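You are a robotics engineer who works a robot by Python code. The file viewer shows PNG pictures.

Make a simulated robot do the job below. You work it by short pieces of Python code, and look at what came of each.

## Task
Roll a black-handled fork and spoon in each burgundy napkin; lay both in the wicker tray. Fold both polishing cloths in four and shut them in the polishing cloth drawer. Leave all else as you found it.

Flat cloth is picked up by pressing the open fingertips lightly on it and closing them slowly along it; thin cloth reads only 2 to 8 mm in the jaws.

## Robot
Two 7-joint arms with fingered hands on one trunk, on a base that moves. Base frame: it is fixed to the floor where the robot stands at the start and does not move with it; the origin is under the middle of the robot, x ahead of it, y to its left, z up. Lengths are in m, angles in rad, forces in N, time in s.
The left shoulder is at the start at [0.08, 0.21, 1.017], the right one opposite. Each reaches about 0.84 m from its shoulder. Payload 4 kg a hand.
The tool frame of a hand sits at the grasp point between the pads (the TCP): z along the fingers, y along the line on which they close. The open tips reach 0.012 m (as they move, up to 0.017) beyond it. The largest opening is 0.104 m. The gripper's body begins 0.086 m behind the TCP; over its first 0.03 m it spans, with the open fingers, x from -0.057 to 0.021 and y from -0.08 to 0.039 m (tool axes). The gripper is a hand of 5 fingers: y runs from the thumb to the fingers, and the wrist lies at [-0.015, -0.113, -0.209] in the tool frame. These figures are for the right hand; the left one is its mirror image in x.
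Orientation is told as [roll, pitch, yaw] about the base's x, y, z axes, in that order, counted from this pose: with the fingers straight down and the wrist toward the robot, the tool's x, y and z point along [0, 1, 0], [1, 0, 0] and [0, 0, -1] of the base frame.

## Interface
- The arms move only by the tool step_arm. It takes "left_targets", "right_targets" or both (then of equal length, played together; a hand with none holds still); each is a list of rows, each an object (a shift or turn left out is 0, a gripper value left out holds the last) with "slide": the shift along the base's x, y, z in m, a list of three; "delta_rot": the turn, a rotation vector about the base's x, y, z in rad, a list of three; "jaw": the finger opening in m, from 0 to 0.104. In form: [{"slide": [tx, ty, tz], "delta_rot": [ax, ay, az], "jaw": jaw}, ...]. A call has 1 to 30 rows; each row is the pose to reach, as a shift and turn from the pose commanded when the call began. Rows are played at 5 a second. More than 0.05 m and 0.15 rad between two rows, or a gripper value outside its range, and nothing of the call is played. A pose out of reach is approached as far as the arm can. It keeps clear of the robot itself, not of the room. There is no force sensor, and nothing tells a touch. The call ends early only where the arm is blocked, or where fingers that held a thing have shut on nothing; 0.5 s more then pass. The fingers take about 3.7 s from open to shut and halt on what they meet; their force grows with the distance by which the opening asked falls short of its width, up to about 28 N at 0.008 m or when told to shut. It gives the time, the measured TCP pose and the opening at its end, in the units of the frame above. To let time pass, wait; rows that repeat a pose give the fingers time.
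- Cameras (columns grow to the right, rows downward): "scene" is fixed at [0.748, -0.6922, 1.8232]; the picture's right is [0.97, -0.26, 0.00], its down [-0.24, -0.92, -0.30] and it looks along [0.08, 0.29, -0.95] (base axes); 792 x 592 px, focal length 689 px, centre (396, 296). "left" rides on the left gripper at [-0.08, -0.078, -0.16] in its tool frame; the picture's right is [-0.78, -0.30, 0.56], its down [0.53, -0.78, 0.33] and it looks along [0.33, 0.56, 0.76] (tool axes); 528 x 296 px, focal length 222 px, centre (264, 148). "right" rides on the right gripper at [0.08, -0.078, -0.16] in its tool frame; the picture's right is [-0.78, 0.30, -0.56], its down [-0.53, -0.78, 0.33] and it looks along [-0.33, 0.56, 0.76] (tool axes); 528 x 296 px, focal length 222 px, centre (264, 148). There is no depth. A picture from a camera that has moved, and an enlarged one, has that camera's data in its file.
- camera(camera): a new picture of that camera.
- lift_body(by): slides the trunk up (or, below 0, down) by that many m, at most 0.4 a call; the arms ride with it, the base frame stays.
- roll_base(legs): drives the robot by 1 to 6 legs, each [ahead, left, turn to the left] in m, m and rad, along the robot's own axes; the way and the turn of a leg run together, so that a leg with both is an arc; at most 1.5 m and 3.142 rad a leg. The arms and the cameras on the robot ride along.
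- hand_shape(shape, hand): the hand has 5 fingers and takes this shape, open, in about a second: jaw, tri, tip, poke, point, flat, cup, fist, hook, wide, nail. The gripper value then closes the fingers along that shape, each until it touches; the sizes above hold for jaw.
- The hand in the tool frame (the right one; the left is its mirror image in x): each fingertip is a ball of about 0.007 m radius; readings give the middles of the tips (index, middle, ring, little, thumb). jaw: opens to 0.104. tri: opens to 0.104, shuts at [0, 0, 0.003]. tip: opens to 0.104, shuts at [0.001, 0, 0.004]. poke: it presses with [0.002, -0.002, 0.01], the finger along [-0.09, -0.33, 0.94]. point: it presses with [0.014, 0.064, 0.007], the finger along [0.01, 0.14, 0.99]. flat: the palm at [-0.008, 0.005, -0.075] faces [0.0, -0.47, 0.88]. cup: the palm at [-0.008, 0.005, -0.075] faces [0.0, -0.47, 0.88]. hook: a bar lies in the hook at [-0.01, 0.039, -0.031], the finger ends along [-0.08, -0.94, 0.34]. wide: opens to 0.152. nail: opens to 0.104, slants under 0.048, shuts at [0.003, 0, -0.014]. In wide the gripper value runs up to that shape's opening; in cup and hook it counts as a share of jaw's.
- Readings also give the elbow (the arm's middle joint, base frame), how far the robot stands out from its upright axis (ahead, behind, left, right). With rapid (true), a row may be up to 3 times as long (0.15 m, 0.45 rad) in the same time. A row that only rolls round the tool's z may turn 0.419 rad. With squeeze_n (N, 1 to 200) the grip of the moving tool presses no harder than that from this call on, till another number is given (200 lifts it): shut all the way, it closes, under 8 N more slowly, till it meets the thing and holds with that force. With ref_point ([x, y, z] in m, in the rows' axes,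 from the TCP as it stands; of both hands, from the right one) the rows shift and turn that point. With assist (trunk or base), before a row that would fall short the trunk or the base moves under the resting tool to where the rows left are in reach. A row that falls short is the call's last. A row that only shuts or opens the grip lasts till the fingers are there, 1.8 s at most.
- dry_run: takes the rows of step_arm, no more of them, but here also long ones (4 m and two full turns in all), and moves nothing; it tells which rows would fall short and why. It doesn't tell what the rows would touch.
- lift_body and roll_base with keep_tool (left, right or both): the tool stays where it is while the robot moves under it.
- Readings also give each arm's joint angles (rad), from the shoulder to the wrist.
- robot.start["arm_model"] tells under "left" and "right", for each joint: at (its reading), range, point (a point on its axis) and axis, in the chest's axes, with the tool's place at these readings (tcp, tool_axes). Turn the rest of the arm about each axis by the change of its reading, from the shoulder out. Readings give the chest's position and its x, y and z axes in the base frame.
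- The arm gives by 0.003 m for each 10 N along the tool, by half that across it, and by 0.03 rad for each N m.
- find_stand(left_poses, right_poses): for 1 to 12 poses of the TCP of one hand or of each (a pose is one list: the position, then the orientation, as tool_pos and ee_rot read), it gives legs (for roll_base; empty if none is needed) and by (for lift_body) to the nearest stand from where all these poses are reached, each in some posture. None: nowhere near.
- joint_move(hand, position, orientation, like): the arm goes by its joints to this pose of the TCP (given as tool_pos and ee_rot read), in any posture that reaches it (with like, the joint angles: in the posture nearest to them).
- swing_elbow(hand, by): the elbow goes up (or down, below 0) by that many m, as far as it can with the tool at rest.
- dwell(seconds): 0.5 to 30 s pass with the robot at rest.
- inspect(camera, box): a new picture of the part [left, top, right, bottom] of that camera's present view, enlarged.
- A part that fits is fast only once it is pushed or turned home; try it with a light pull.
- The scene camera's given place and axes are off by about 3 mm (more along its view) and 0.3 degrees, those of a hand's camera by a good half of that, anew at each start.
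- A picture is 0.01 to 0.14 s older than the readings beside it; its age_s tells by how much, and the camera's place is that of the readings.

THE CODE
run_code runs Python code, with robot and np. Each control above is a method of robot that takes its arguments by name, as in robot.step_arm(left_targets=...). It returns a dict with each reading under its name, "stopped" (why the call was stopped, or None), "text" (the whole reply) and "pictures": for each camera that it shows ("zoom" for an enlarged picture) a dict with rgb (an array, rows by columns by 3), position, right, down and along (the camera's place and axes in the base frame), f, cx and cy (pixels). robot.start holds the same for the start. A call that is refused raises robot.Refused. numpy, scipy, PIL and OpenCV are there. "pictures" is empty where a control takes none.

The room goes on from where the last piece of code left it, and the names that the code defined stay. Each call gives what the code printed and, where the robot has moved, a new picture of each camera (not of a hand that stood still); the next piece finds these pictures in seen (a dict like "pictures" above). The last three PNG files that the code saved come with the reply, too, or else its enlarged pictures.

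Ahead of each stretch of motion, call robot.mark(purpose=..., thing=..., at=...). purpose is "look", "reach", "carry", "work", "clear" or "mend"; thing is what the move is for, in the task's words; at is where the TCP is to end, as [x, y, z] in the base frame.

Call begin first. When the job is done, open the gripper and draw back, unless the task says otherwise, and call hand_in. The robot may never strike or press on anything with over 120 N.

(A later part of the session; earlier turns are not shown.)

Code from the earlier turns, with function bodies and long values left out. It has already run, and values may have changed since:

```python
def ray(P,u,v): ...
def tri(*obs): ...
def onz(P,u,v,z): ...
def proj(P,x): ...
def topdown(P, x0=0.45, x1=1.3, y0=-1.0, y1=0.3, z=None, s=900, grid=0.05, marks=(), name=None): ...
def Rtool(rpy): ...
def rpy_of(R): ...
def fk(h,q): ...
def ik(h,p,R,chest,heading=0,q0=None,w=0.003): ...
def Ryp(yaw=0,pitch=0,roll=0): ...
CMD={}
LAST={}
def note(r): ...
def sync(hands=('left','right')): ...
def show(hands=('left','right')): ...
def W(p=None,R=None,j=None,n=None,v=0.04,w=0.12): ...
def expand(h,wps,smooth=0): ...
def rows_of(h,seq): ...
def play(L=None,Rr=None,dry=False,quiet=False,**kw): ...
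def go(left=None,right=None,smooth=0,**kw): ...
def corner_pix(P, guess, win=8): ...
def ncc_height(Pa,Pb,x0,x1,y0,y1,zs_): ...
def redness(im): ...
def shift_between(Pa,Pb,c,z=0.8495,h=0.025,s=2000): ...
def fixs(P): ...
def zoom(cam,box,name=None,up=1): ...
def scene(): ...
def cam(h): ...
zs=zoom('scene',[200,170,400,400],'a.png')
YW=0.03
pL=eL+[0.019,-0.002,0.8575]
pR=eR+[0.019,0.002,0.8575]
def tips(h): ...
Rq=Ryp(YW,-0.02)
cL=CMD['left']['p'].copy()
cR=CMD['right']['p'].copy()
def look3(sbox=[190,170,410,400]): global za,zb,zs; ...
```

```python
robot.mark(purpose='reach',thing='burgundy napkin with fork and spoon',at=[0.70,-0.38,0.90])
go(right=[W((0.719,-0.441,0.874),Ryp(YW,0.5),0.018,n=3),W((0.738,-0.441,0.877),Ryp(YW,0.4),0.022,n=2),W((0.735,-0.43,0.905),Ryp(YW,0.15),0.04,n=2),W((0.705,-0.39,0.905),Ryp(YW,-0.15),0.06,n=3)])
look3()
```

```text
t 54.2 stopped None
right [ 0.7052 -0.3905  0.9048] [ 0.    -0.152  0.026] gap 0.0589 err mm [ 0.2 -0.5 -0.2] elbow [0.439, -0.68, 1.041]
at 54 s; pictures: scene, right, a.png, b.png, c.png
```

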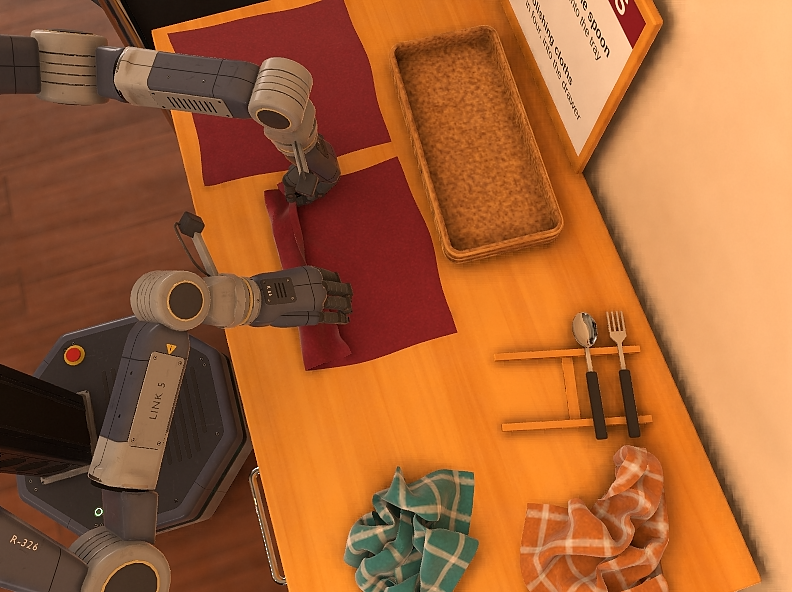

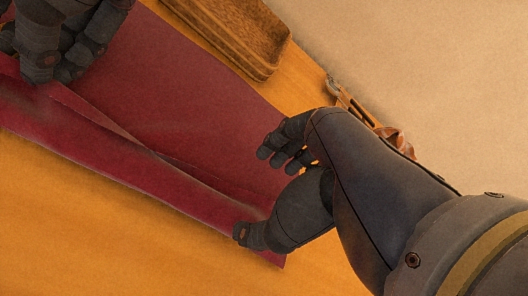

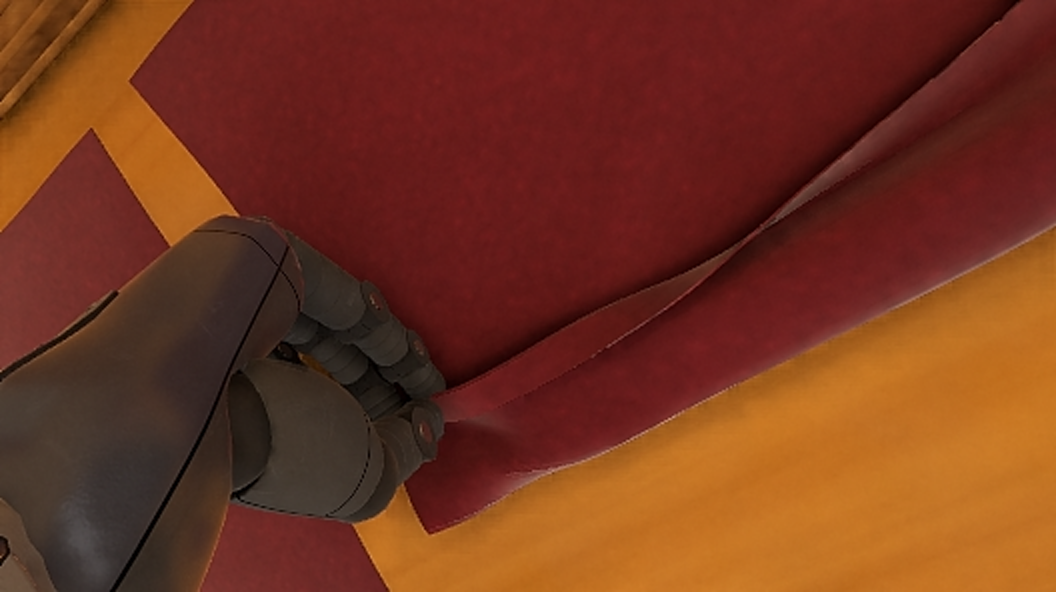

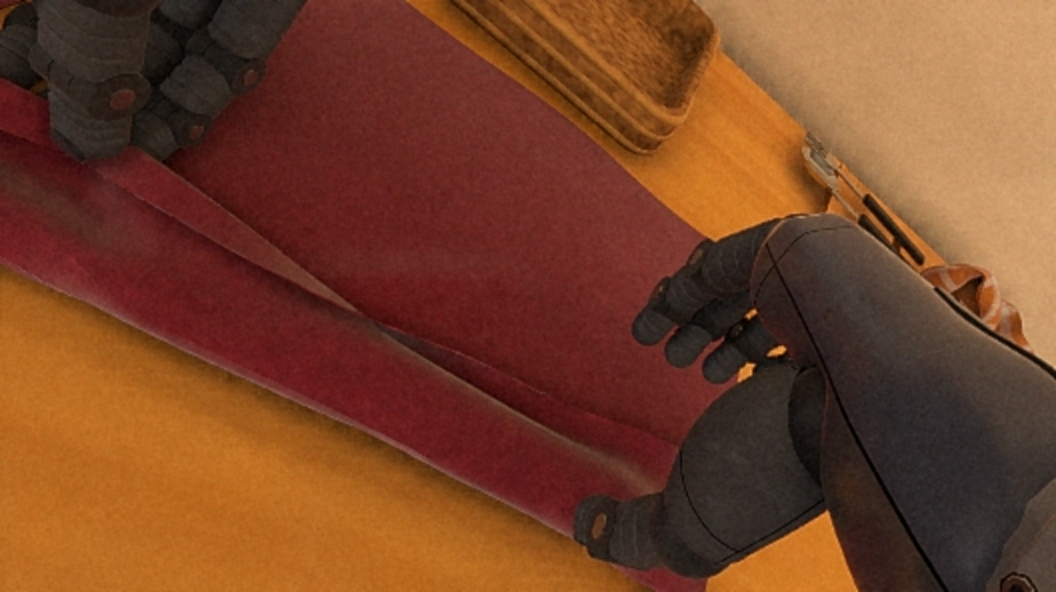

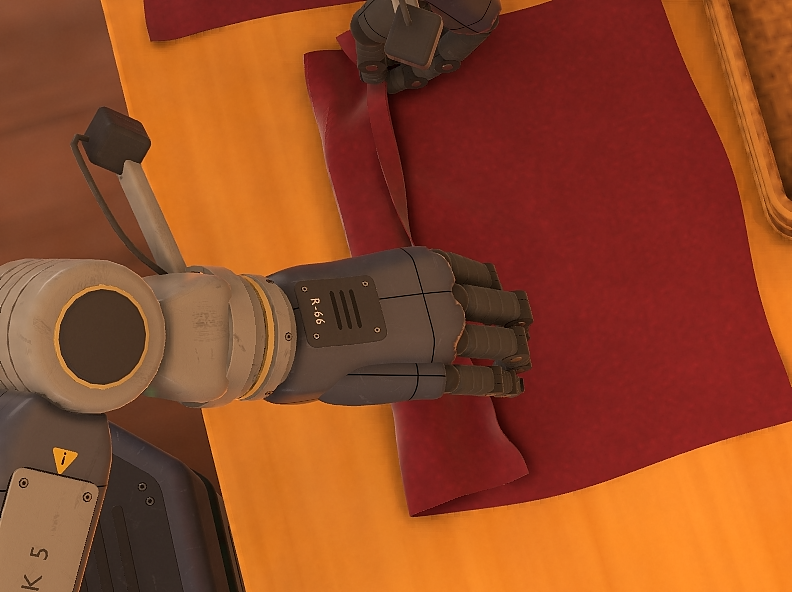

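```python
robot.mark(purpose='clear',thing='burgundy napkin',at=[0.72,-0.12,0.93])
go(left=[W((0.713,-0.204,0.874),Ryp(YW,0.5),0.018,n=3),W((0.732,-0.204,0.877),Ryp(YW,0.4),0.022,n=2),W((0.735,-0.19,0.905),Ryp(YW,0.2),0.035,n=2),W((0.72,-0.12,0.93),Ryp(YW,0.0),0.05,n=3)])
look3()
topdown(zs,0.6,0.8,-0.5,-0.14,z=0.86,s=2800,grid=0.02,name='c.png');
```

```text
t 56.7 stopped None
left [ 0.7204 -0.1201  0.9299] [0.    0.002 0.031] gap 0.0488 err mm [ 0.4 -0.1 -0.1] elbow [0.361, 0.006, 1.005]
at 57 s; pictures: scene, left, a.png, b.png, c.png
```

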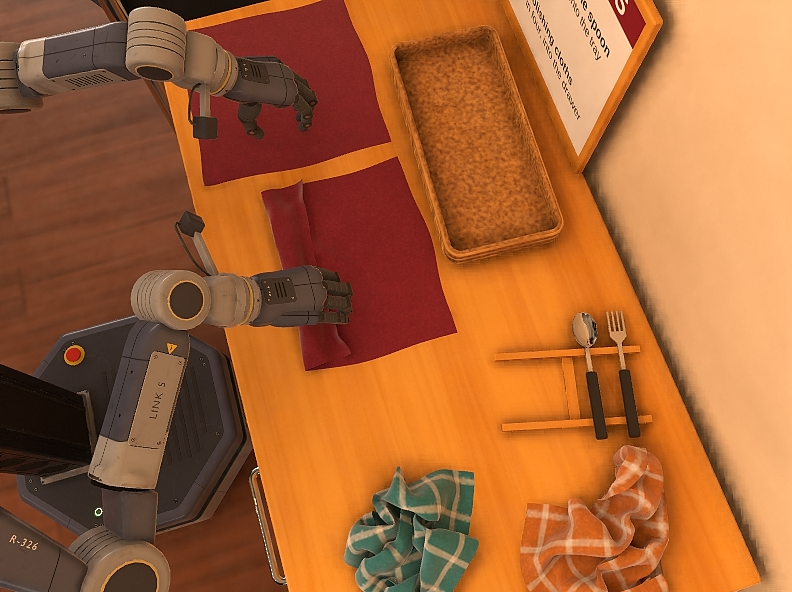

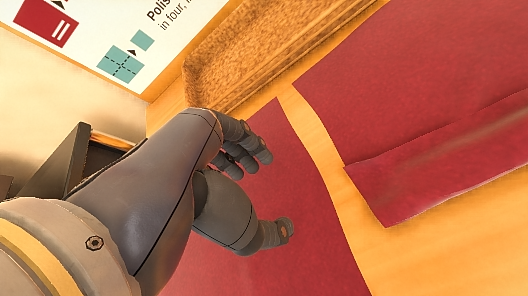

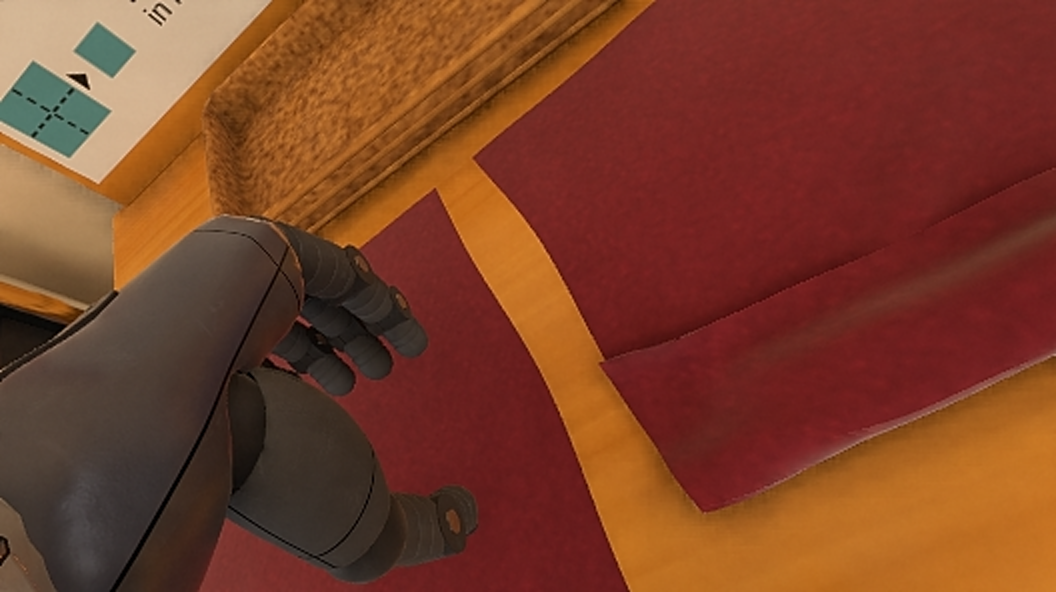

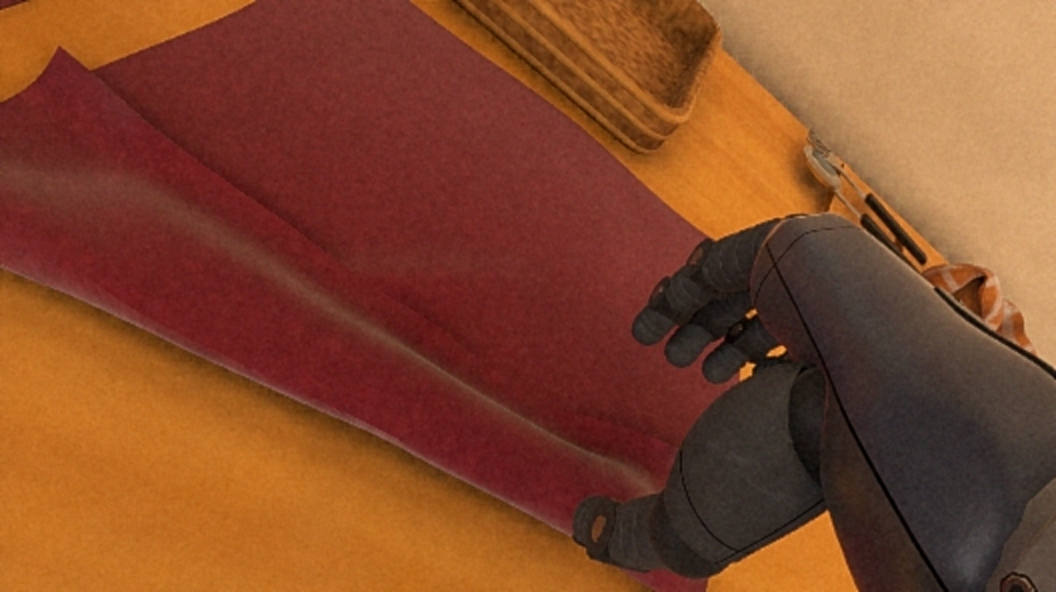

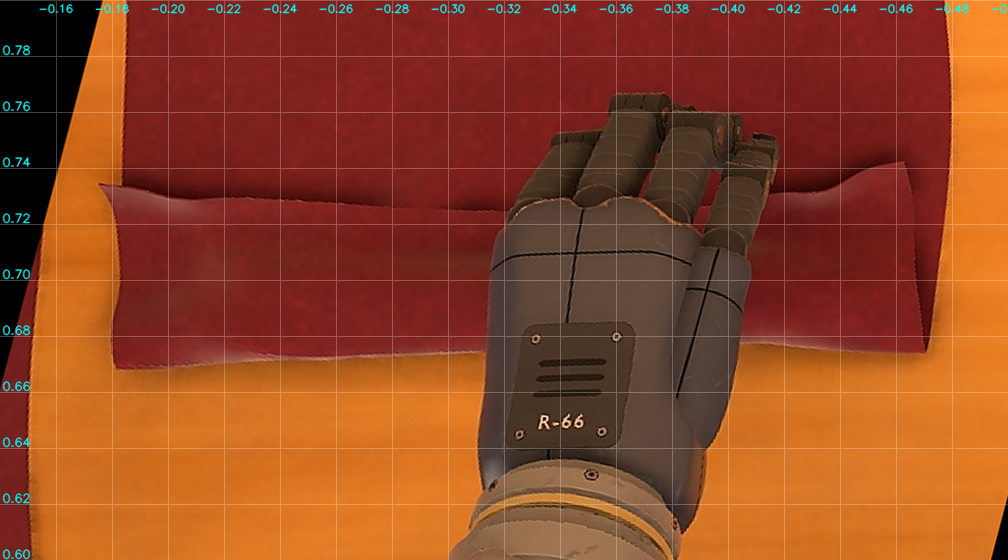

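```python
YB=-0.348
robot.mark(purpose='work',thing='burgundy napkin with fork and spoon',at=[0.692,YB,0.865])
go(right=[W((0.697,YB,0.885),Ryp(YW,-0.1),0.05,n=2),W((0.696,YB,0.867),None,0.05,n=2),W((0.689,YB,0.8648),None,0.02,n=6),W(j=0.0,n=1),W(n=1)],squeeze_n=8)
print(tips('right'))
look3()
```

```text
t 60.1 stopped None
right [ 0.6891 -0.3477  0.865 ] [-0.002 -0.103  0.028] gap 0.0178 err mm [0.1 0.3 0.2] elbow [0.449, -0.647, 1.031]
[[ 0.7047 -0.341   0.8629]
 [ 0.7055 -0.3582  0.8642]
 [ 0.7042 -0.3758  0.8655]
 [ 0.7036 -0.3905  0.8783]
 [ 0.6747 -0.3477  0.8611]]
at 61 s; pictures: scene, right, a.png, b.png, c.png
```

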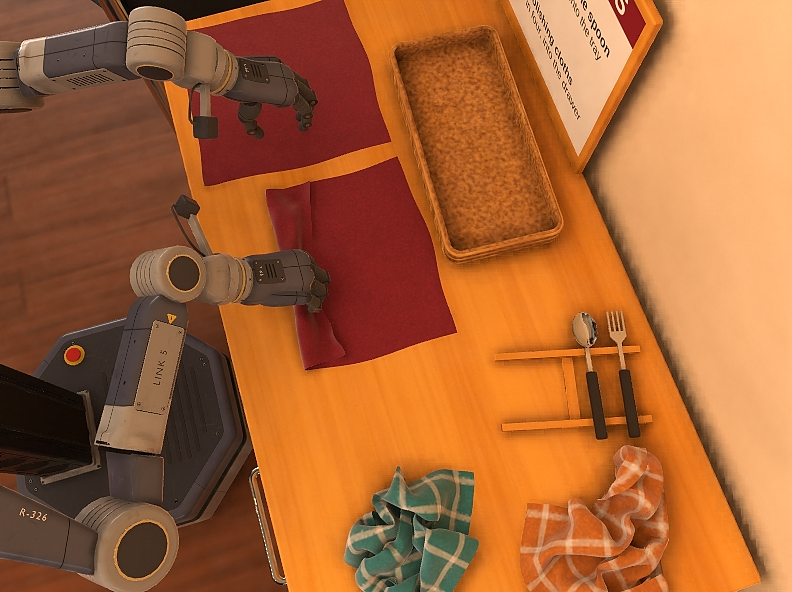

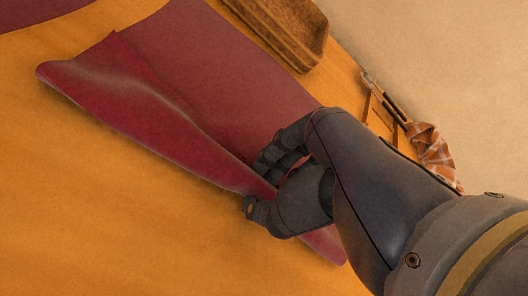

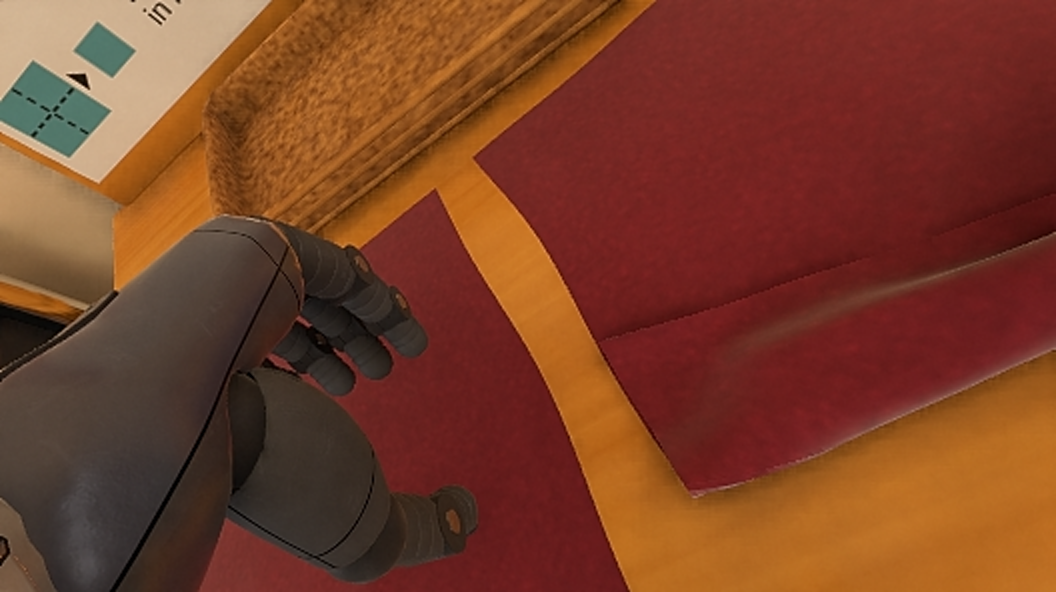

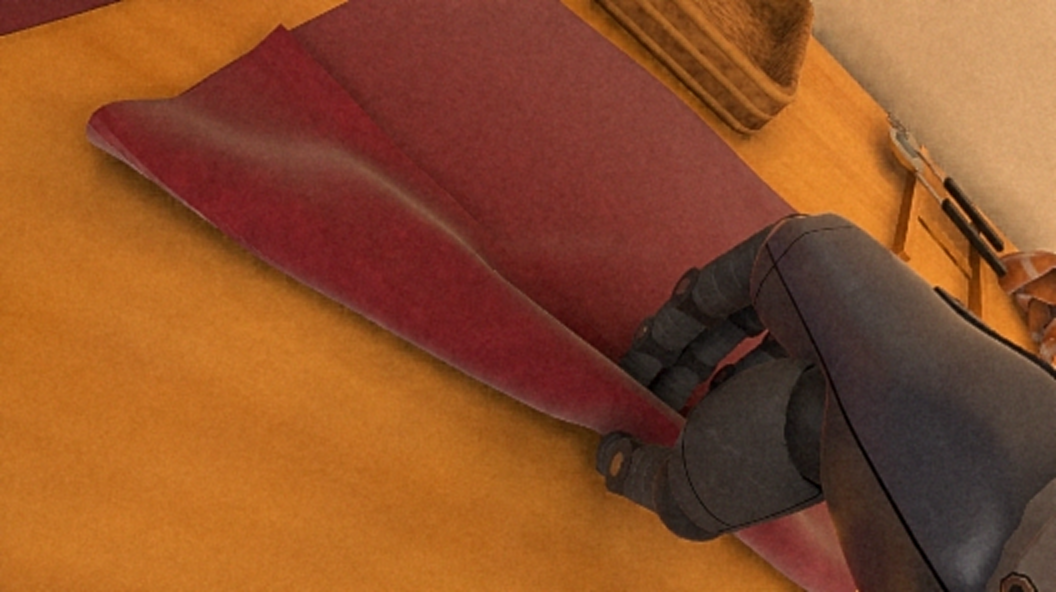

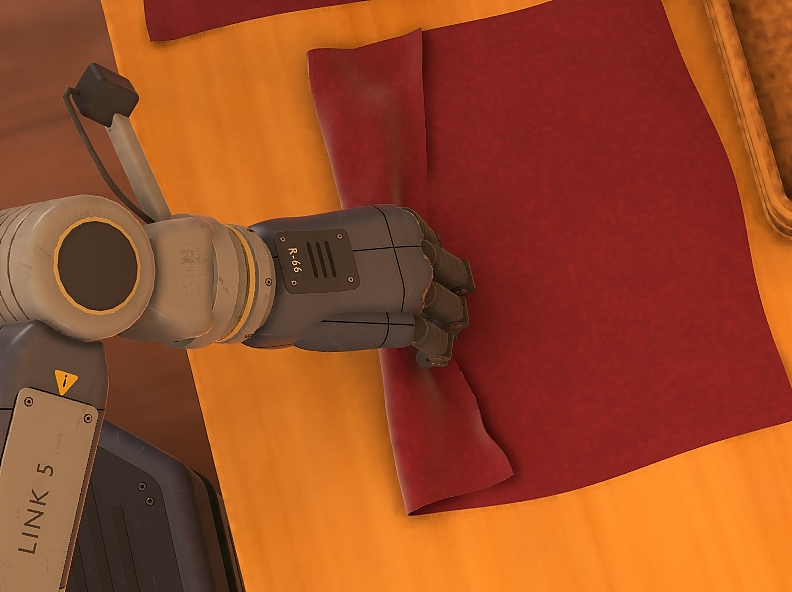

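```python
go(right=[W((0.690,YB,0.875),Ryp(YW,0.15),n=2),W((0.694,YB,0.888),Ryp(YW,0.55),n=3),W((0.70,YB,0.895),Ryp(YW,0.95),n=3)],squeeze_n=12)
print(tips('right'),LAST['right_joint angles'])
look3()
```

```text
t 62.7 stopped None
right [ 0.7    -0.3468  0.8952] [0.007 0.946 0.038] gap 0.0133 err mm [0.  1.2 0.2] elbow [0.551, -0.527, 1.133]
[[ 0.7036 -0.3403  0.8804]
 [ 0.7048 -0.3579  0.8815]
 [ 0.7072 -0.375   0.8857]
 [ 0.7169 -0.3875  0.8933]
 [ 0.6894 -0.3453  0.9047]] [-0.101, 1.178, -1.014, 0.48, 1.058, -1.716, 0.504]
at 63 s; pictures: scene, right, a.png, b.png, c.png
```

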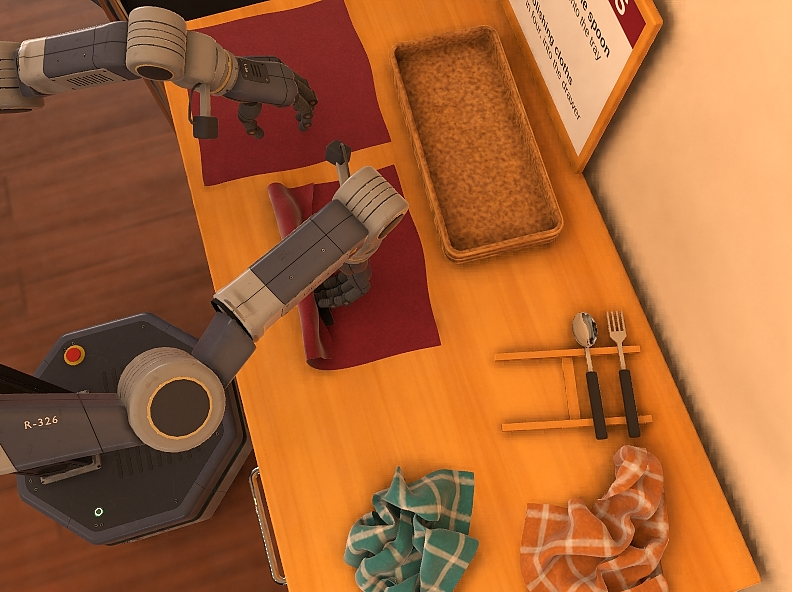

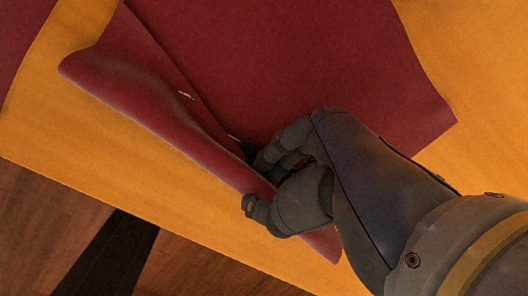

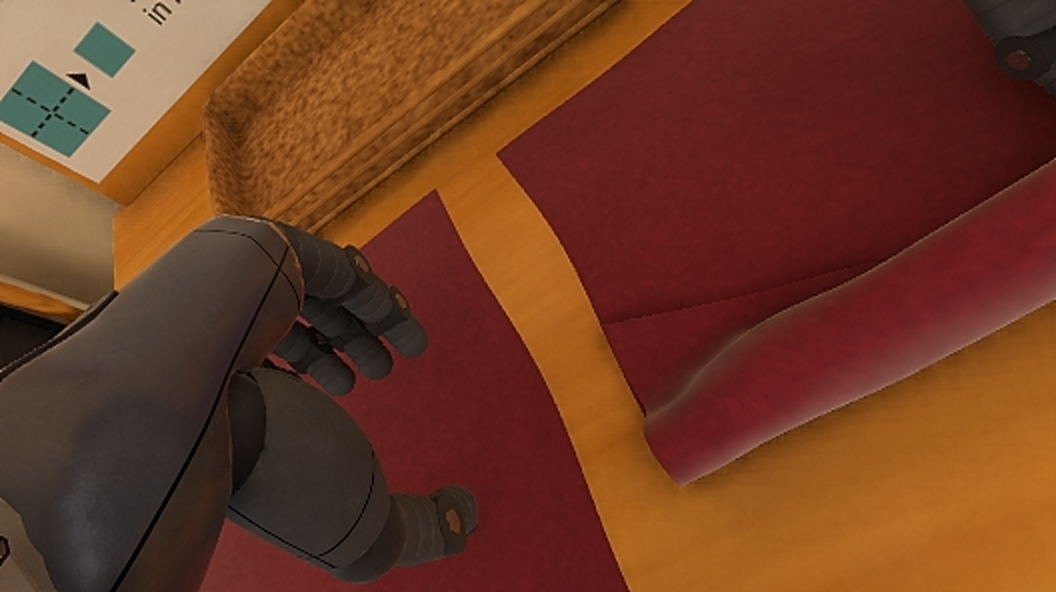

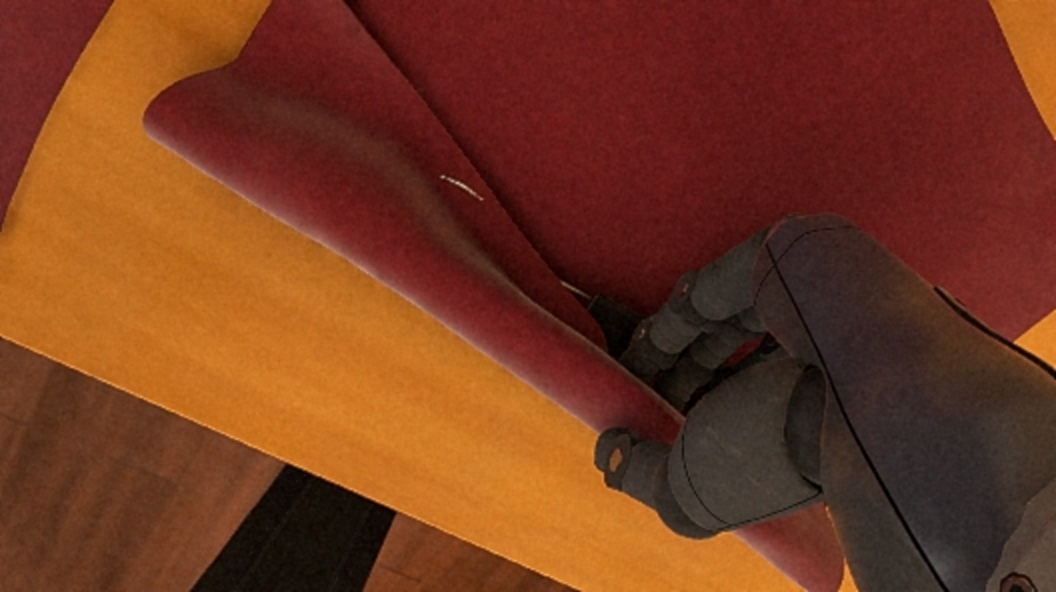

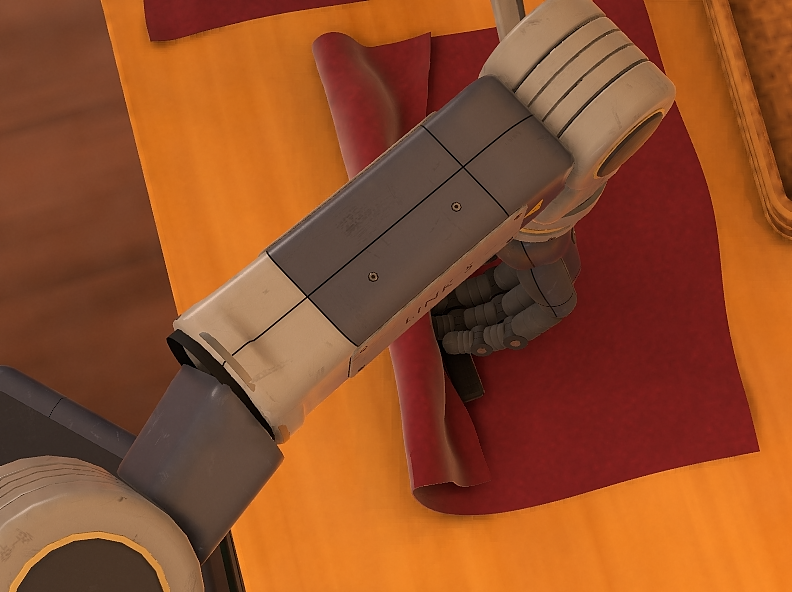

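```python
print('spoon handle end',onz(zs,472,398,0.858),'front',onz(zb,597/2,305/2,0.858),'rim',onz(zb,462/2,187/2,0.86))
zc_=zoom('right',[160,70,290,190],'a.png',2)
zd=zoom('scene',[280,270,380,380],'b.png')
topdown(zs,0.6,0.92,-0.5,-0.14,z=0.853,s=2400,grid=0.02,name='c.png');
```

```text
spoon handle end [ 0.72258581 -0.4127544   0.858     ] front [ 0.71203531 -0.31916865  0.858     ] rim [ 0.71910852 -0.25522215  0.86      ]
at 63 s; pictures: a.png, b.png, c.png
```

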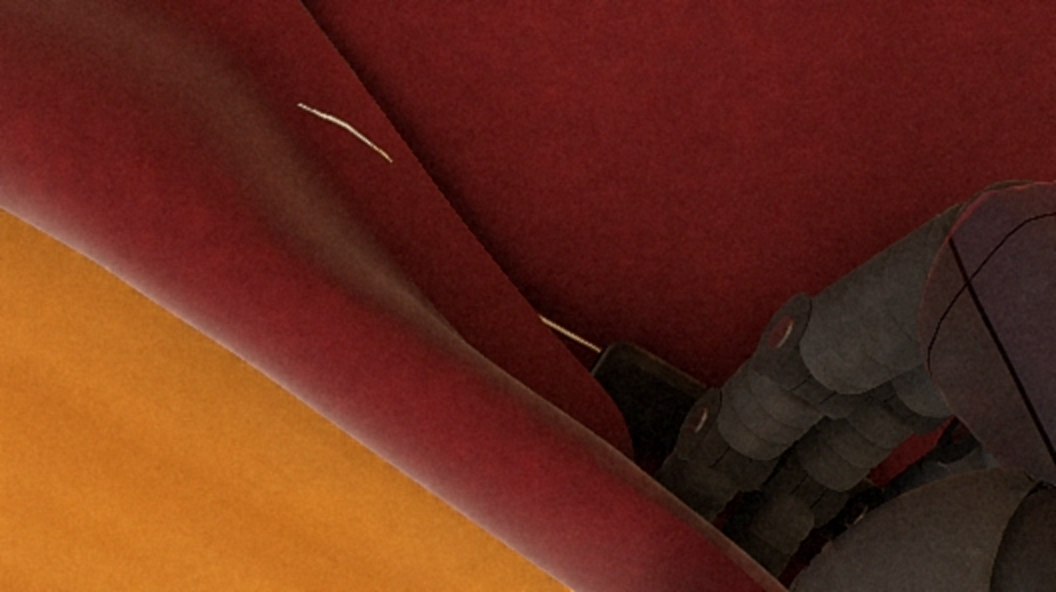

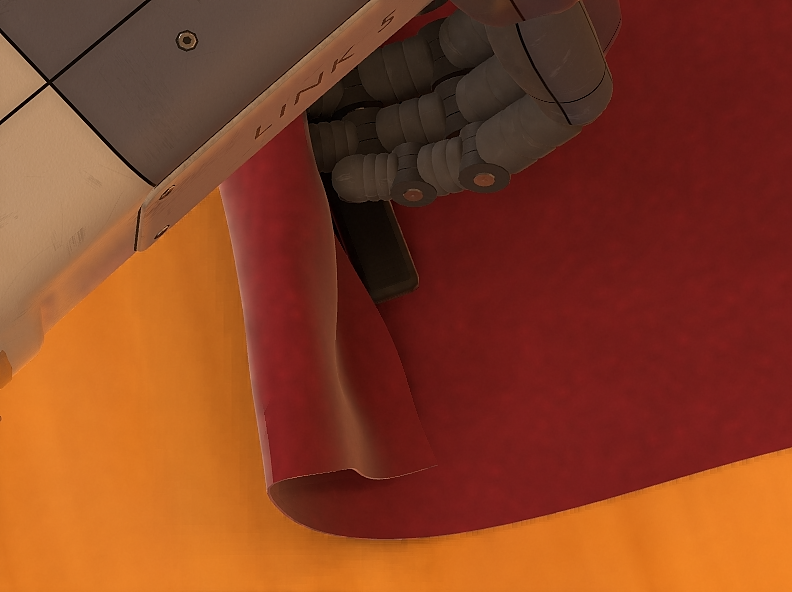

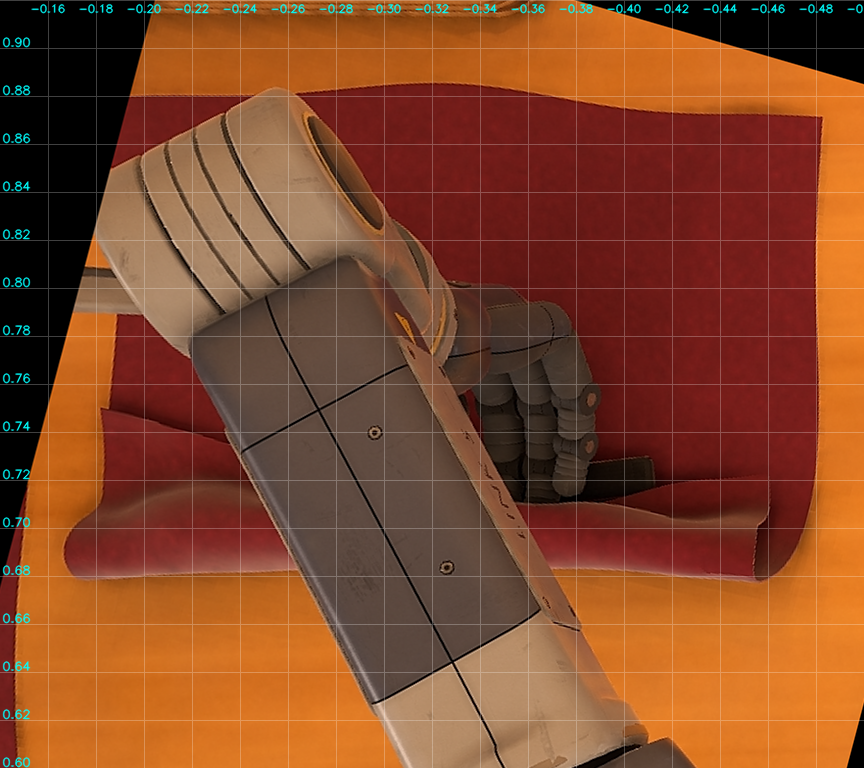

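```python
robot.mark(purpose='mend',thing='burgundy napkin with fork and spoon',at=[0.714,YB,0.871])
go(right=[W((0.704,YB,0.901),Ryp(0.05,0.55),n=3),W((0.728,YB,0.90),Ryp(0.07,0.15),n=3),W((0.730,YB,0.883),None,n=2),W((0.715,YB,0.872),None,n=3)])
look3()
```

```text
t 65.7 stopped None
right [ 0.7147 -0.3481  0.8719] [0.004 0.148 0.068] gap 0.0133 err mm [-0.3 -0.1 -0.1] elbow [0.489, -0.632, 1.061]
at 66 s; pictures: scene, right, a.png, b.png, c.png
```

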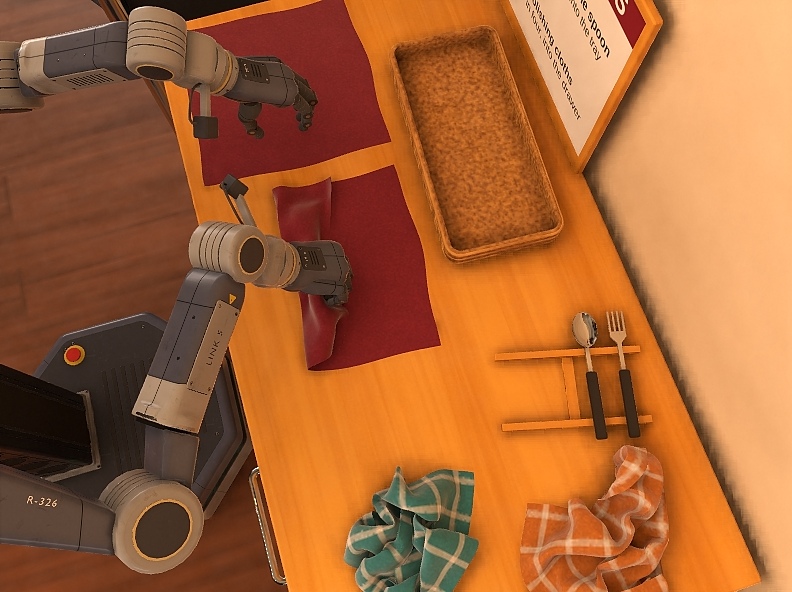

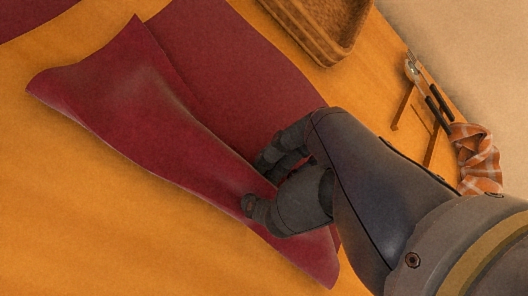

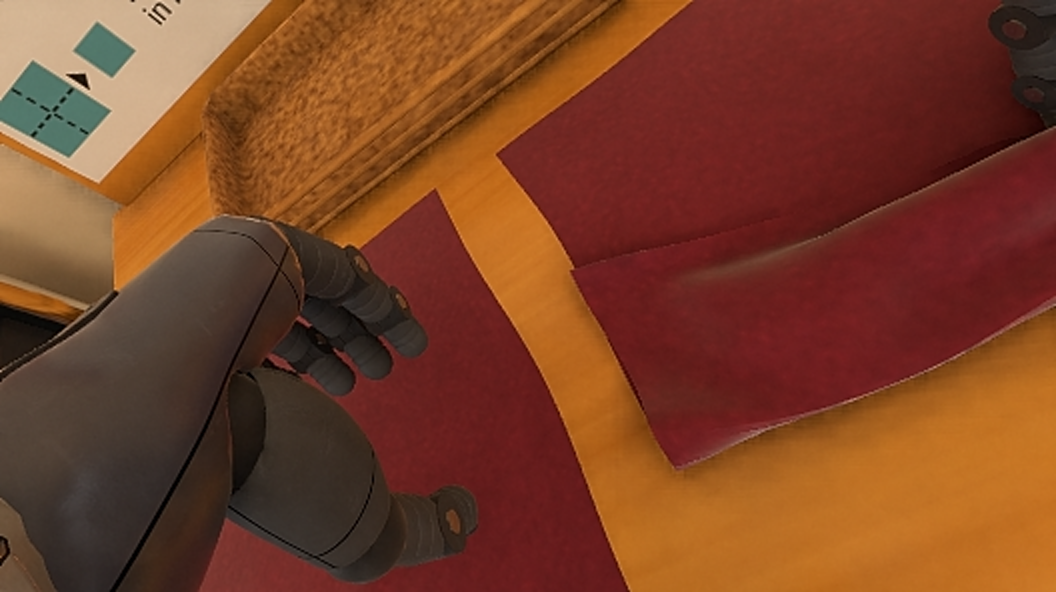

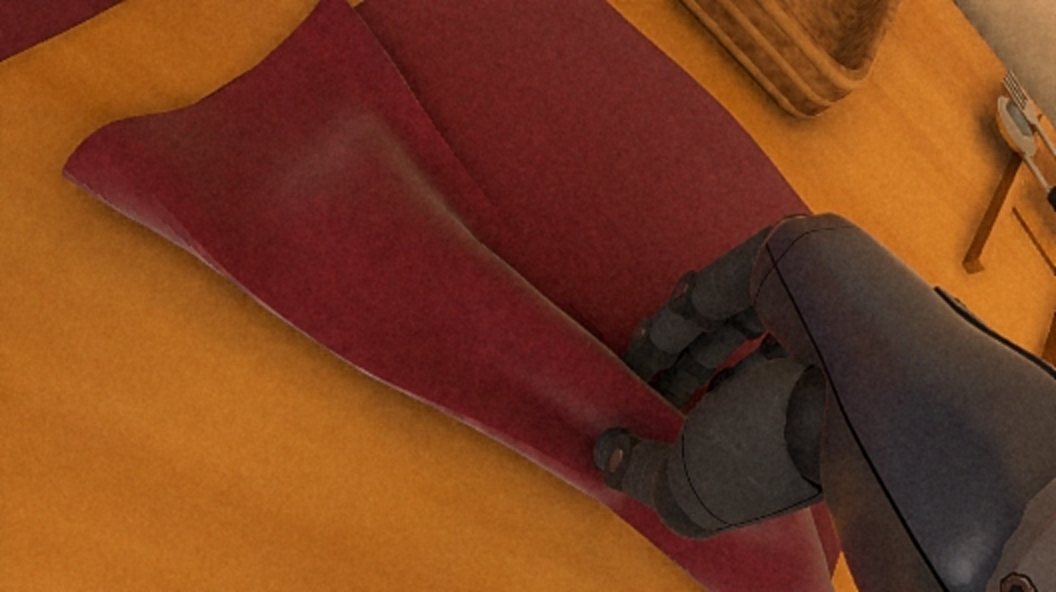

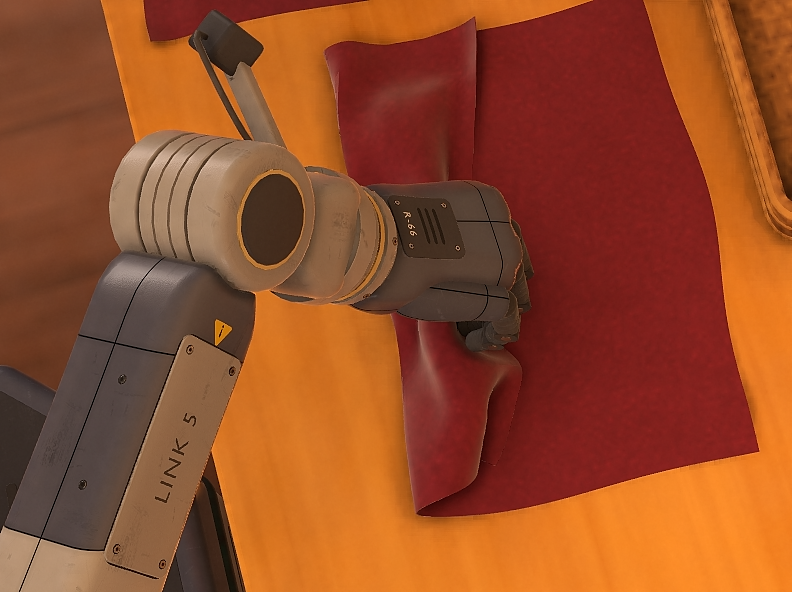

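```python
print('ridge head',onz(zb,372/2,125/2,0.872),onz(zs,440,110,0.872),'ridge tail',onz(zs,430,385,0.872),onz(zs,490,375,0.865))
topdown(zs,0.6,0.92,-0.5,-0.14,z=0.862,s=2400,grid=0.02,name='c.png');
topdown(cam('right'),0.6,0.92,-0.5,-0.14,z=0.862,s=2400,grid=0.02,name='b.png');
zd=zoom('scene',[280,270,380,380],'a.png')
```

```text
ridge head [ 0.74349512 -0.2240717   0.872     ] [ 0.74443536 -0.24236153  0.872     ] ridge tail [ 0.70209198 -0.40351738  0.872     ] [ 0.73557762 -0.40432164  0.865     ]
at 66 s; pictures: c.png, b.png, a.png
```

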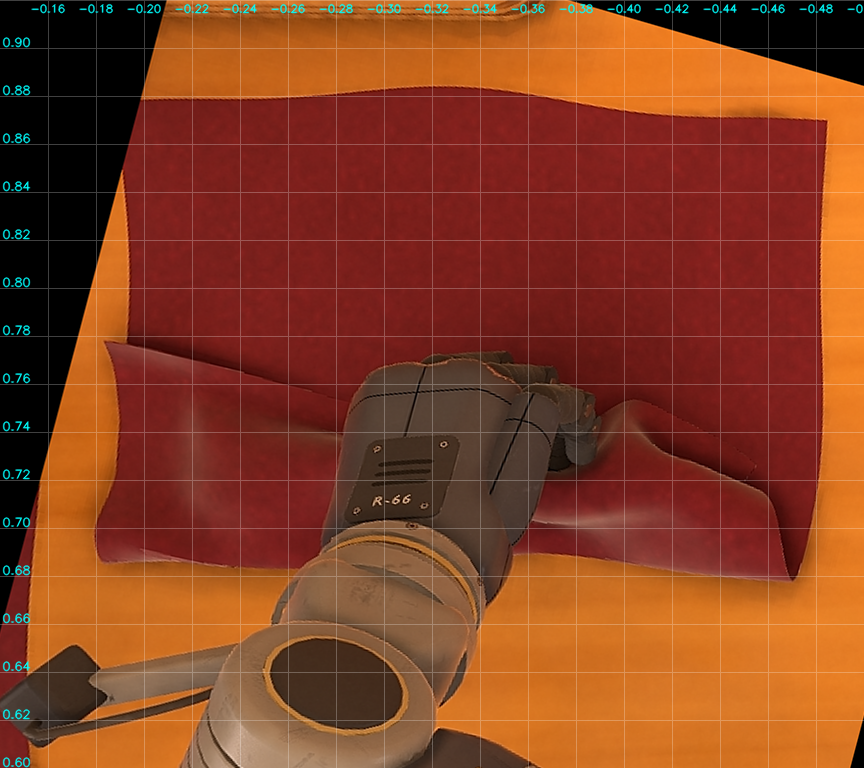

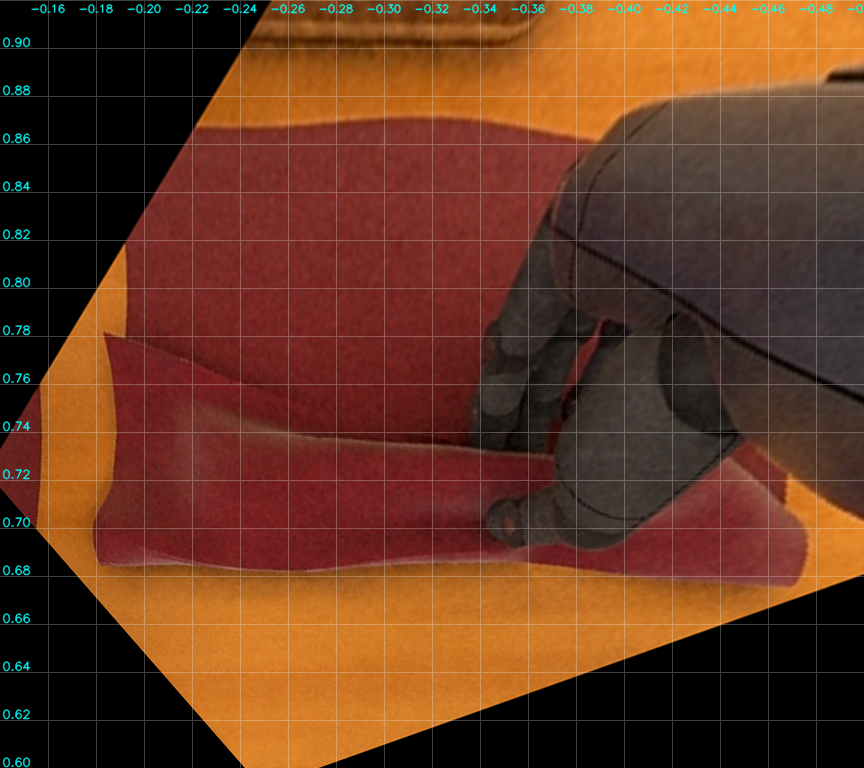

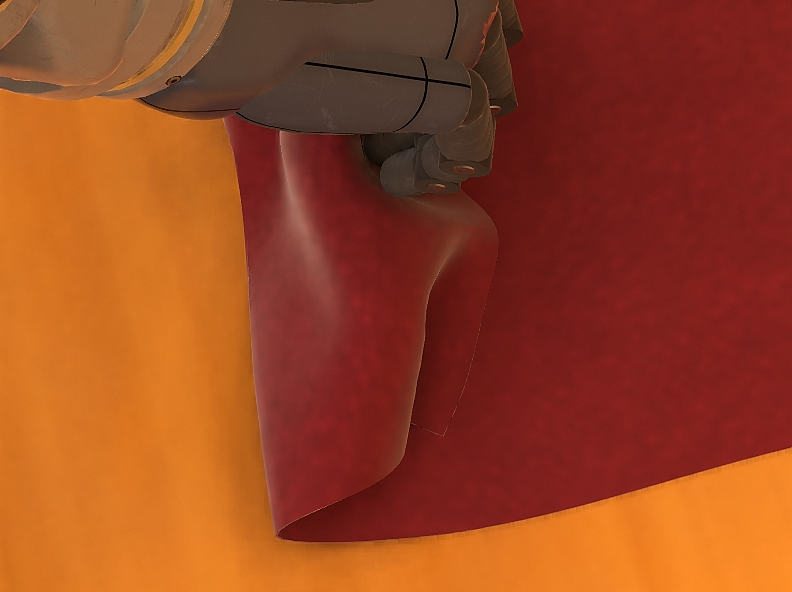

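```python
go(right=[W((0.715,YB,0.874),Ryp(0.28,0.1),n=3),W((0.715,YB,0.871),None,n=1)])
robot.mark(purpose='reach',thing='burgundy napkin',at=[0.85,-0.45,0.862])
go(right=[W(j=0.03,n=3),W((0.716,YB,0.905),None,0.036,n=3)],quiet=True)
go([W((0.80,-0.19,0.925),Ryp(YW,-0.02),0.038,n=4),W((0.84,-0.22,0.90),None,n=3)],[W((0.79,-0.42,0.925),Ryp(YW,-0.02),0.038,n=4),W((0.84,-0.452,0.90),None,n=3)],smooth=1)
look3()
topdown(zs,0.6,0.95,-0.52,-0.14,z=0.855,s=2400,grid=0.02,name='c.png');
```

```text
t 66.9 stopped None
right [ 0.7151 -0.3478  0.8715] [0.005 0.099 0.277] gap 0.0133 err mm [0.1 0.2 0.5] elbow [0.481, -0.65, 1.062]
t 71.2 stopped None
left [ 0.8394 -0.2207  0.8998] [-0.002 -0.017  0.033] gap 0.0365 err mm [-0.6 -0.7 -0.2] elbow [0.473, -0.044, 1.055]
right [ 0.8398 -0.4524  0.9004] [ 0.    -0.024  0.026] gap 0.0387 err mm [-0.2 -0.4  0.4] elbow [0.494, -0.6689, 1.088]
at 71 s; pictures: scene, right, left, a.png, b.png, c.png
```

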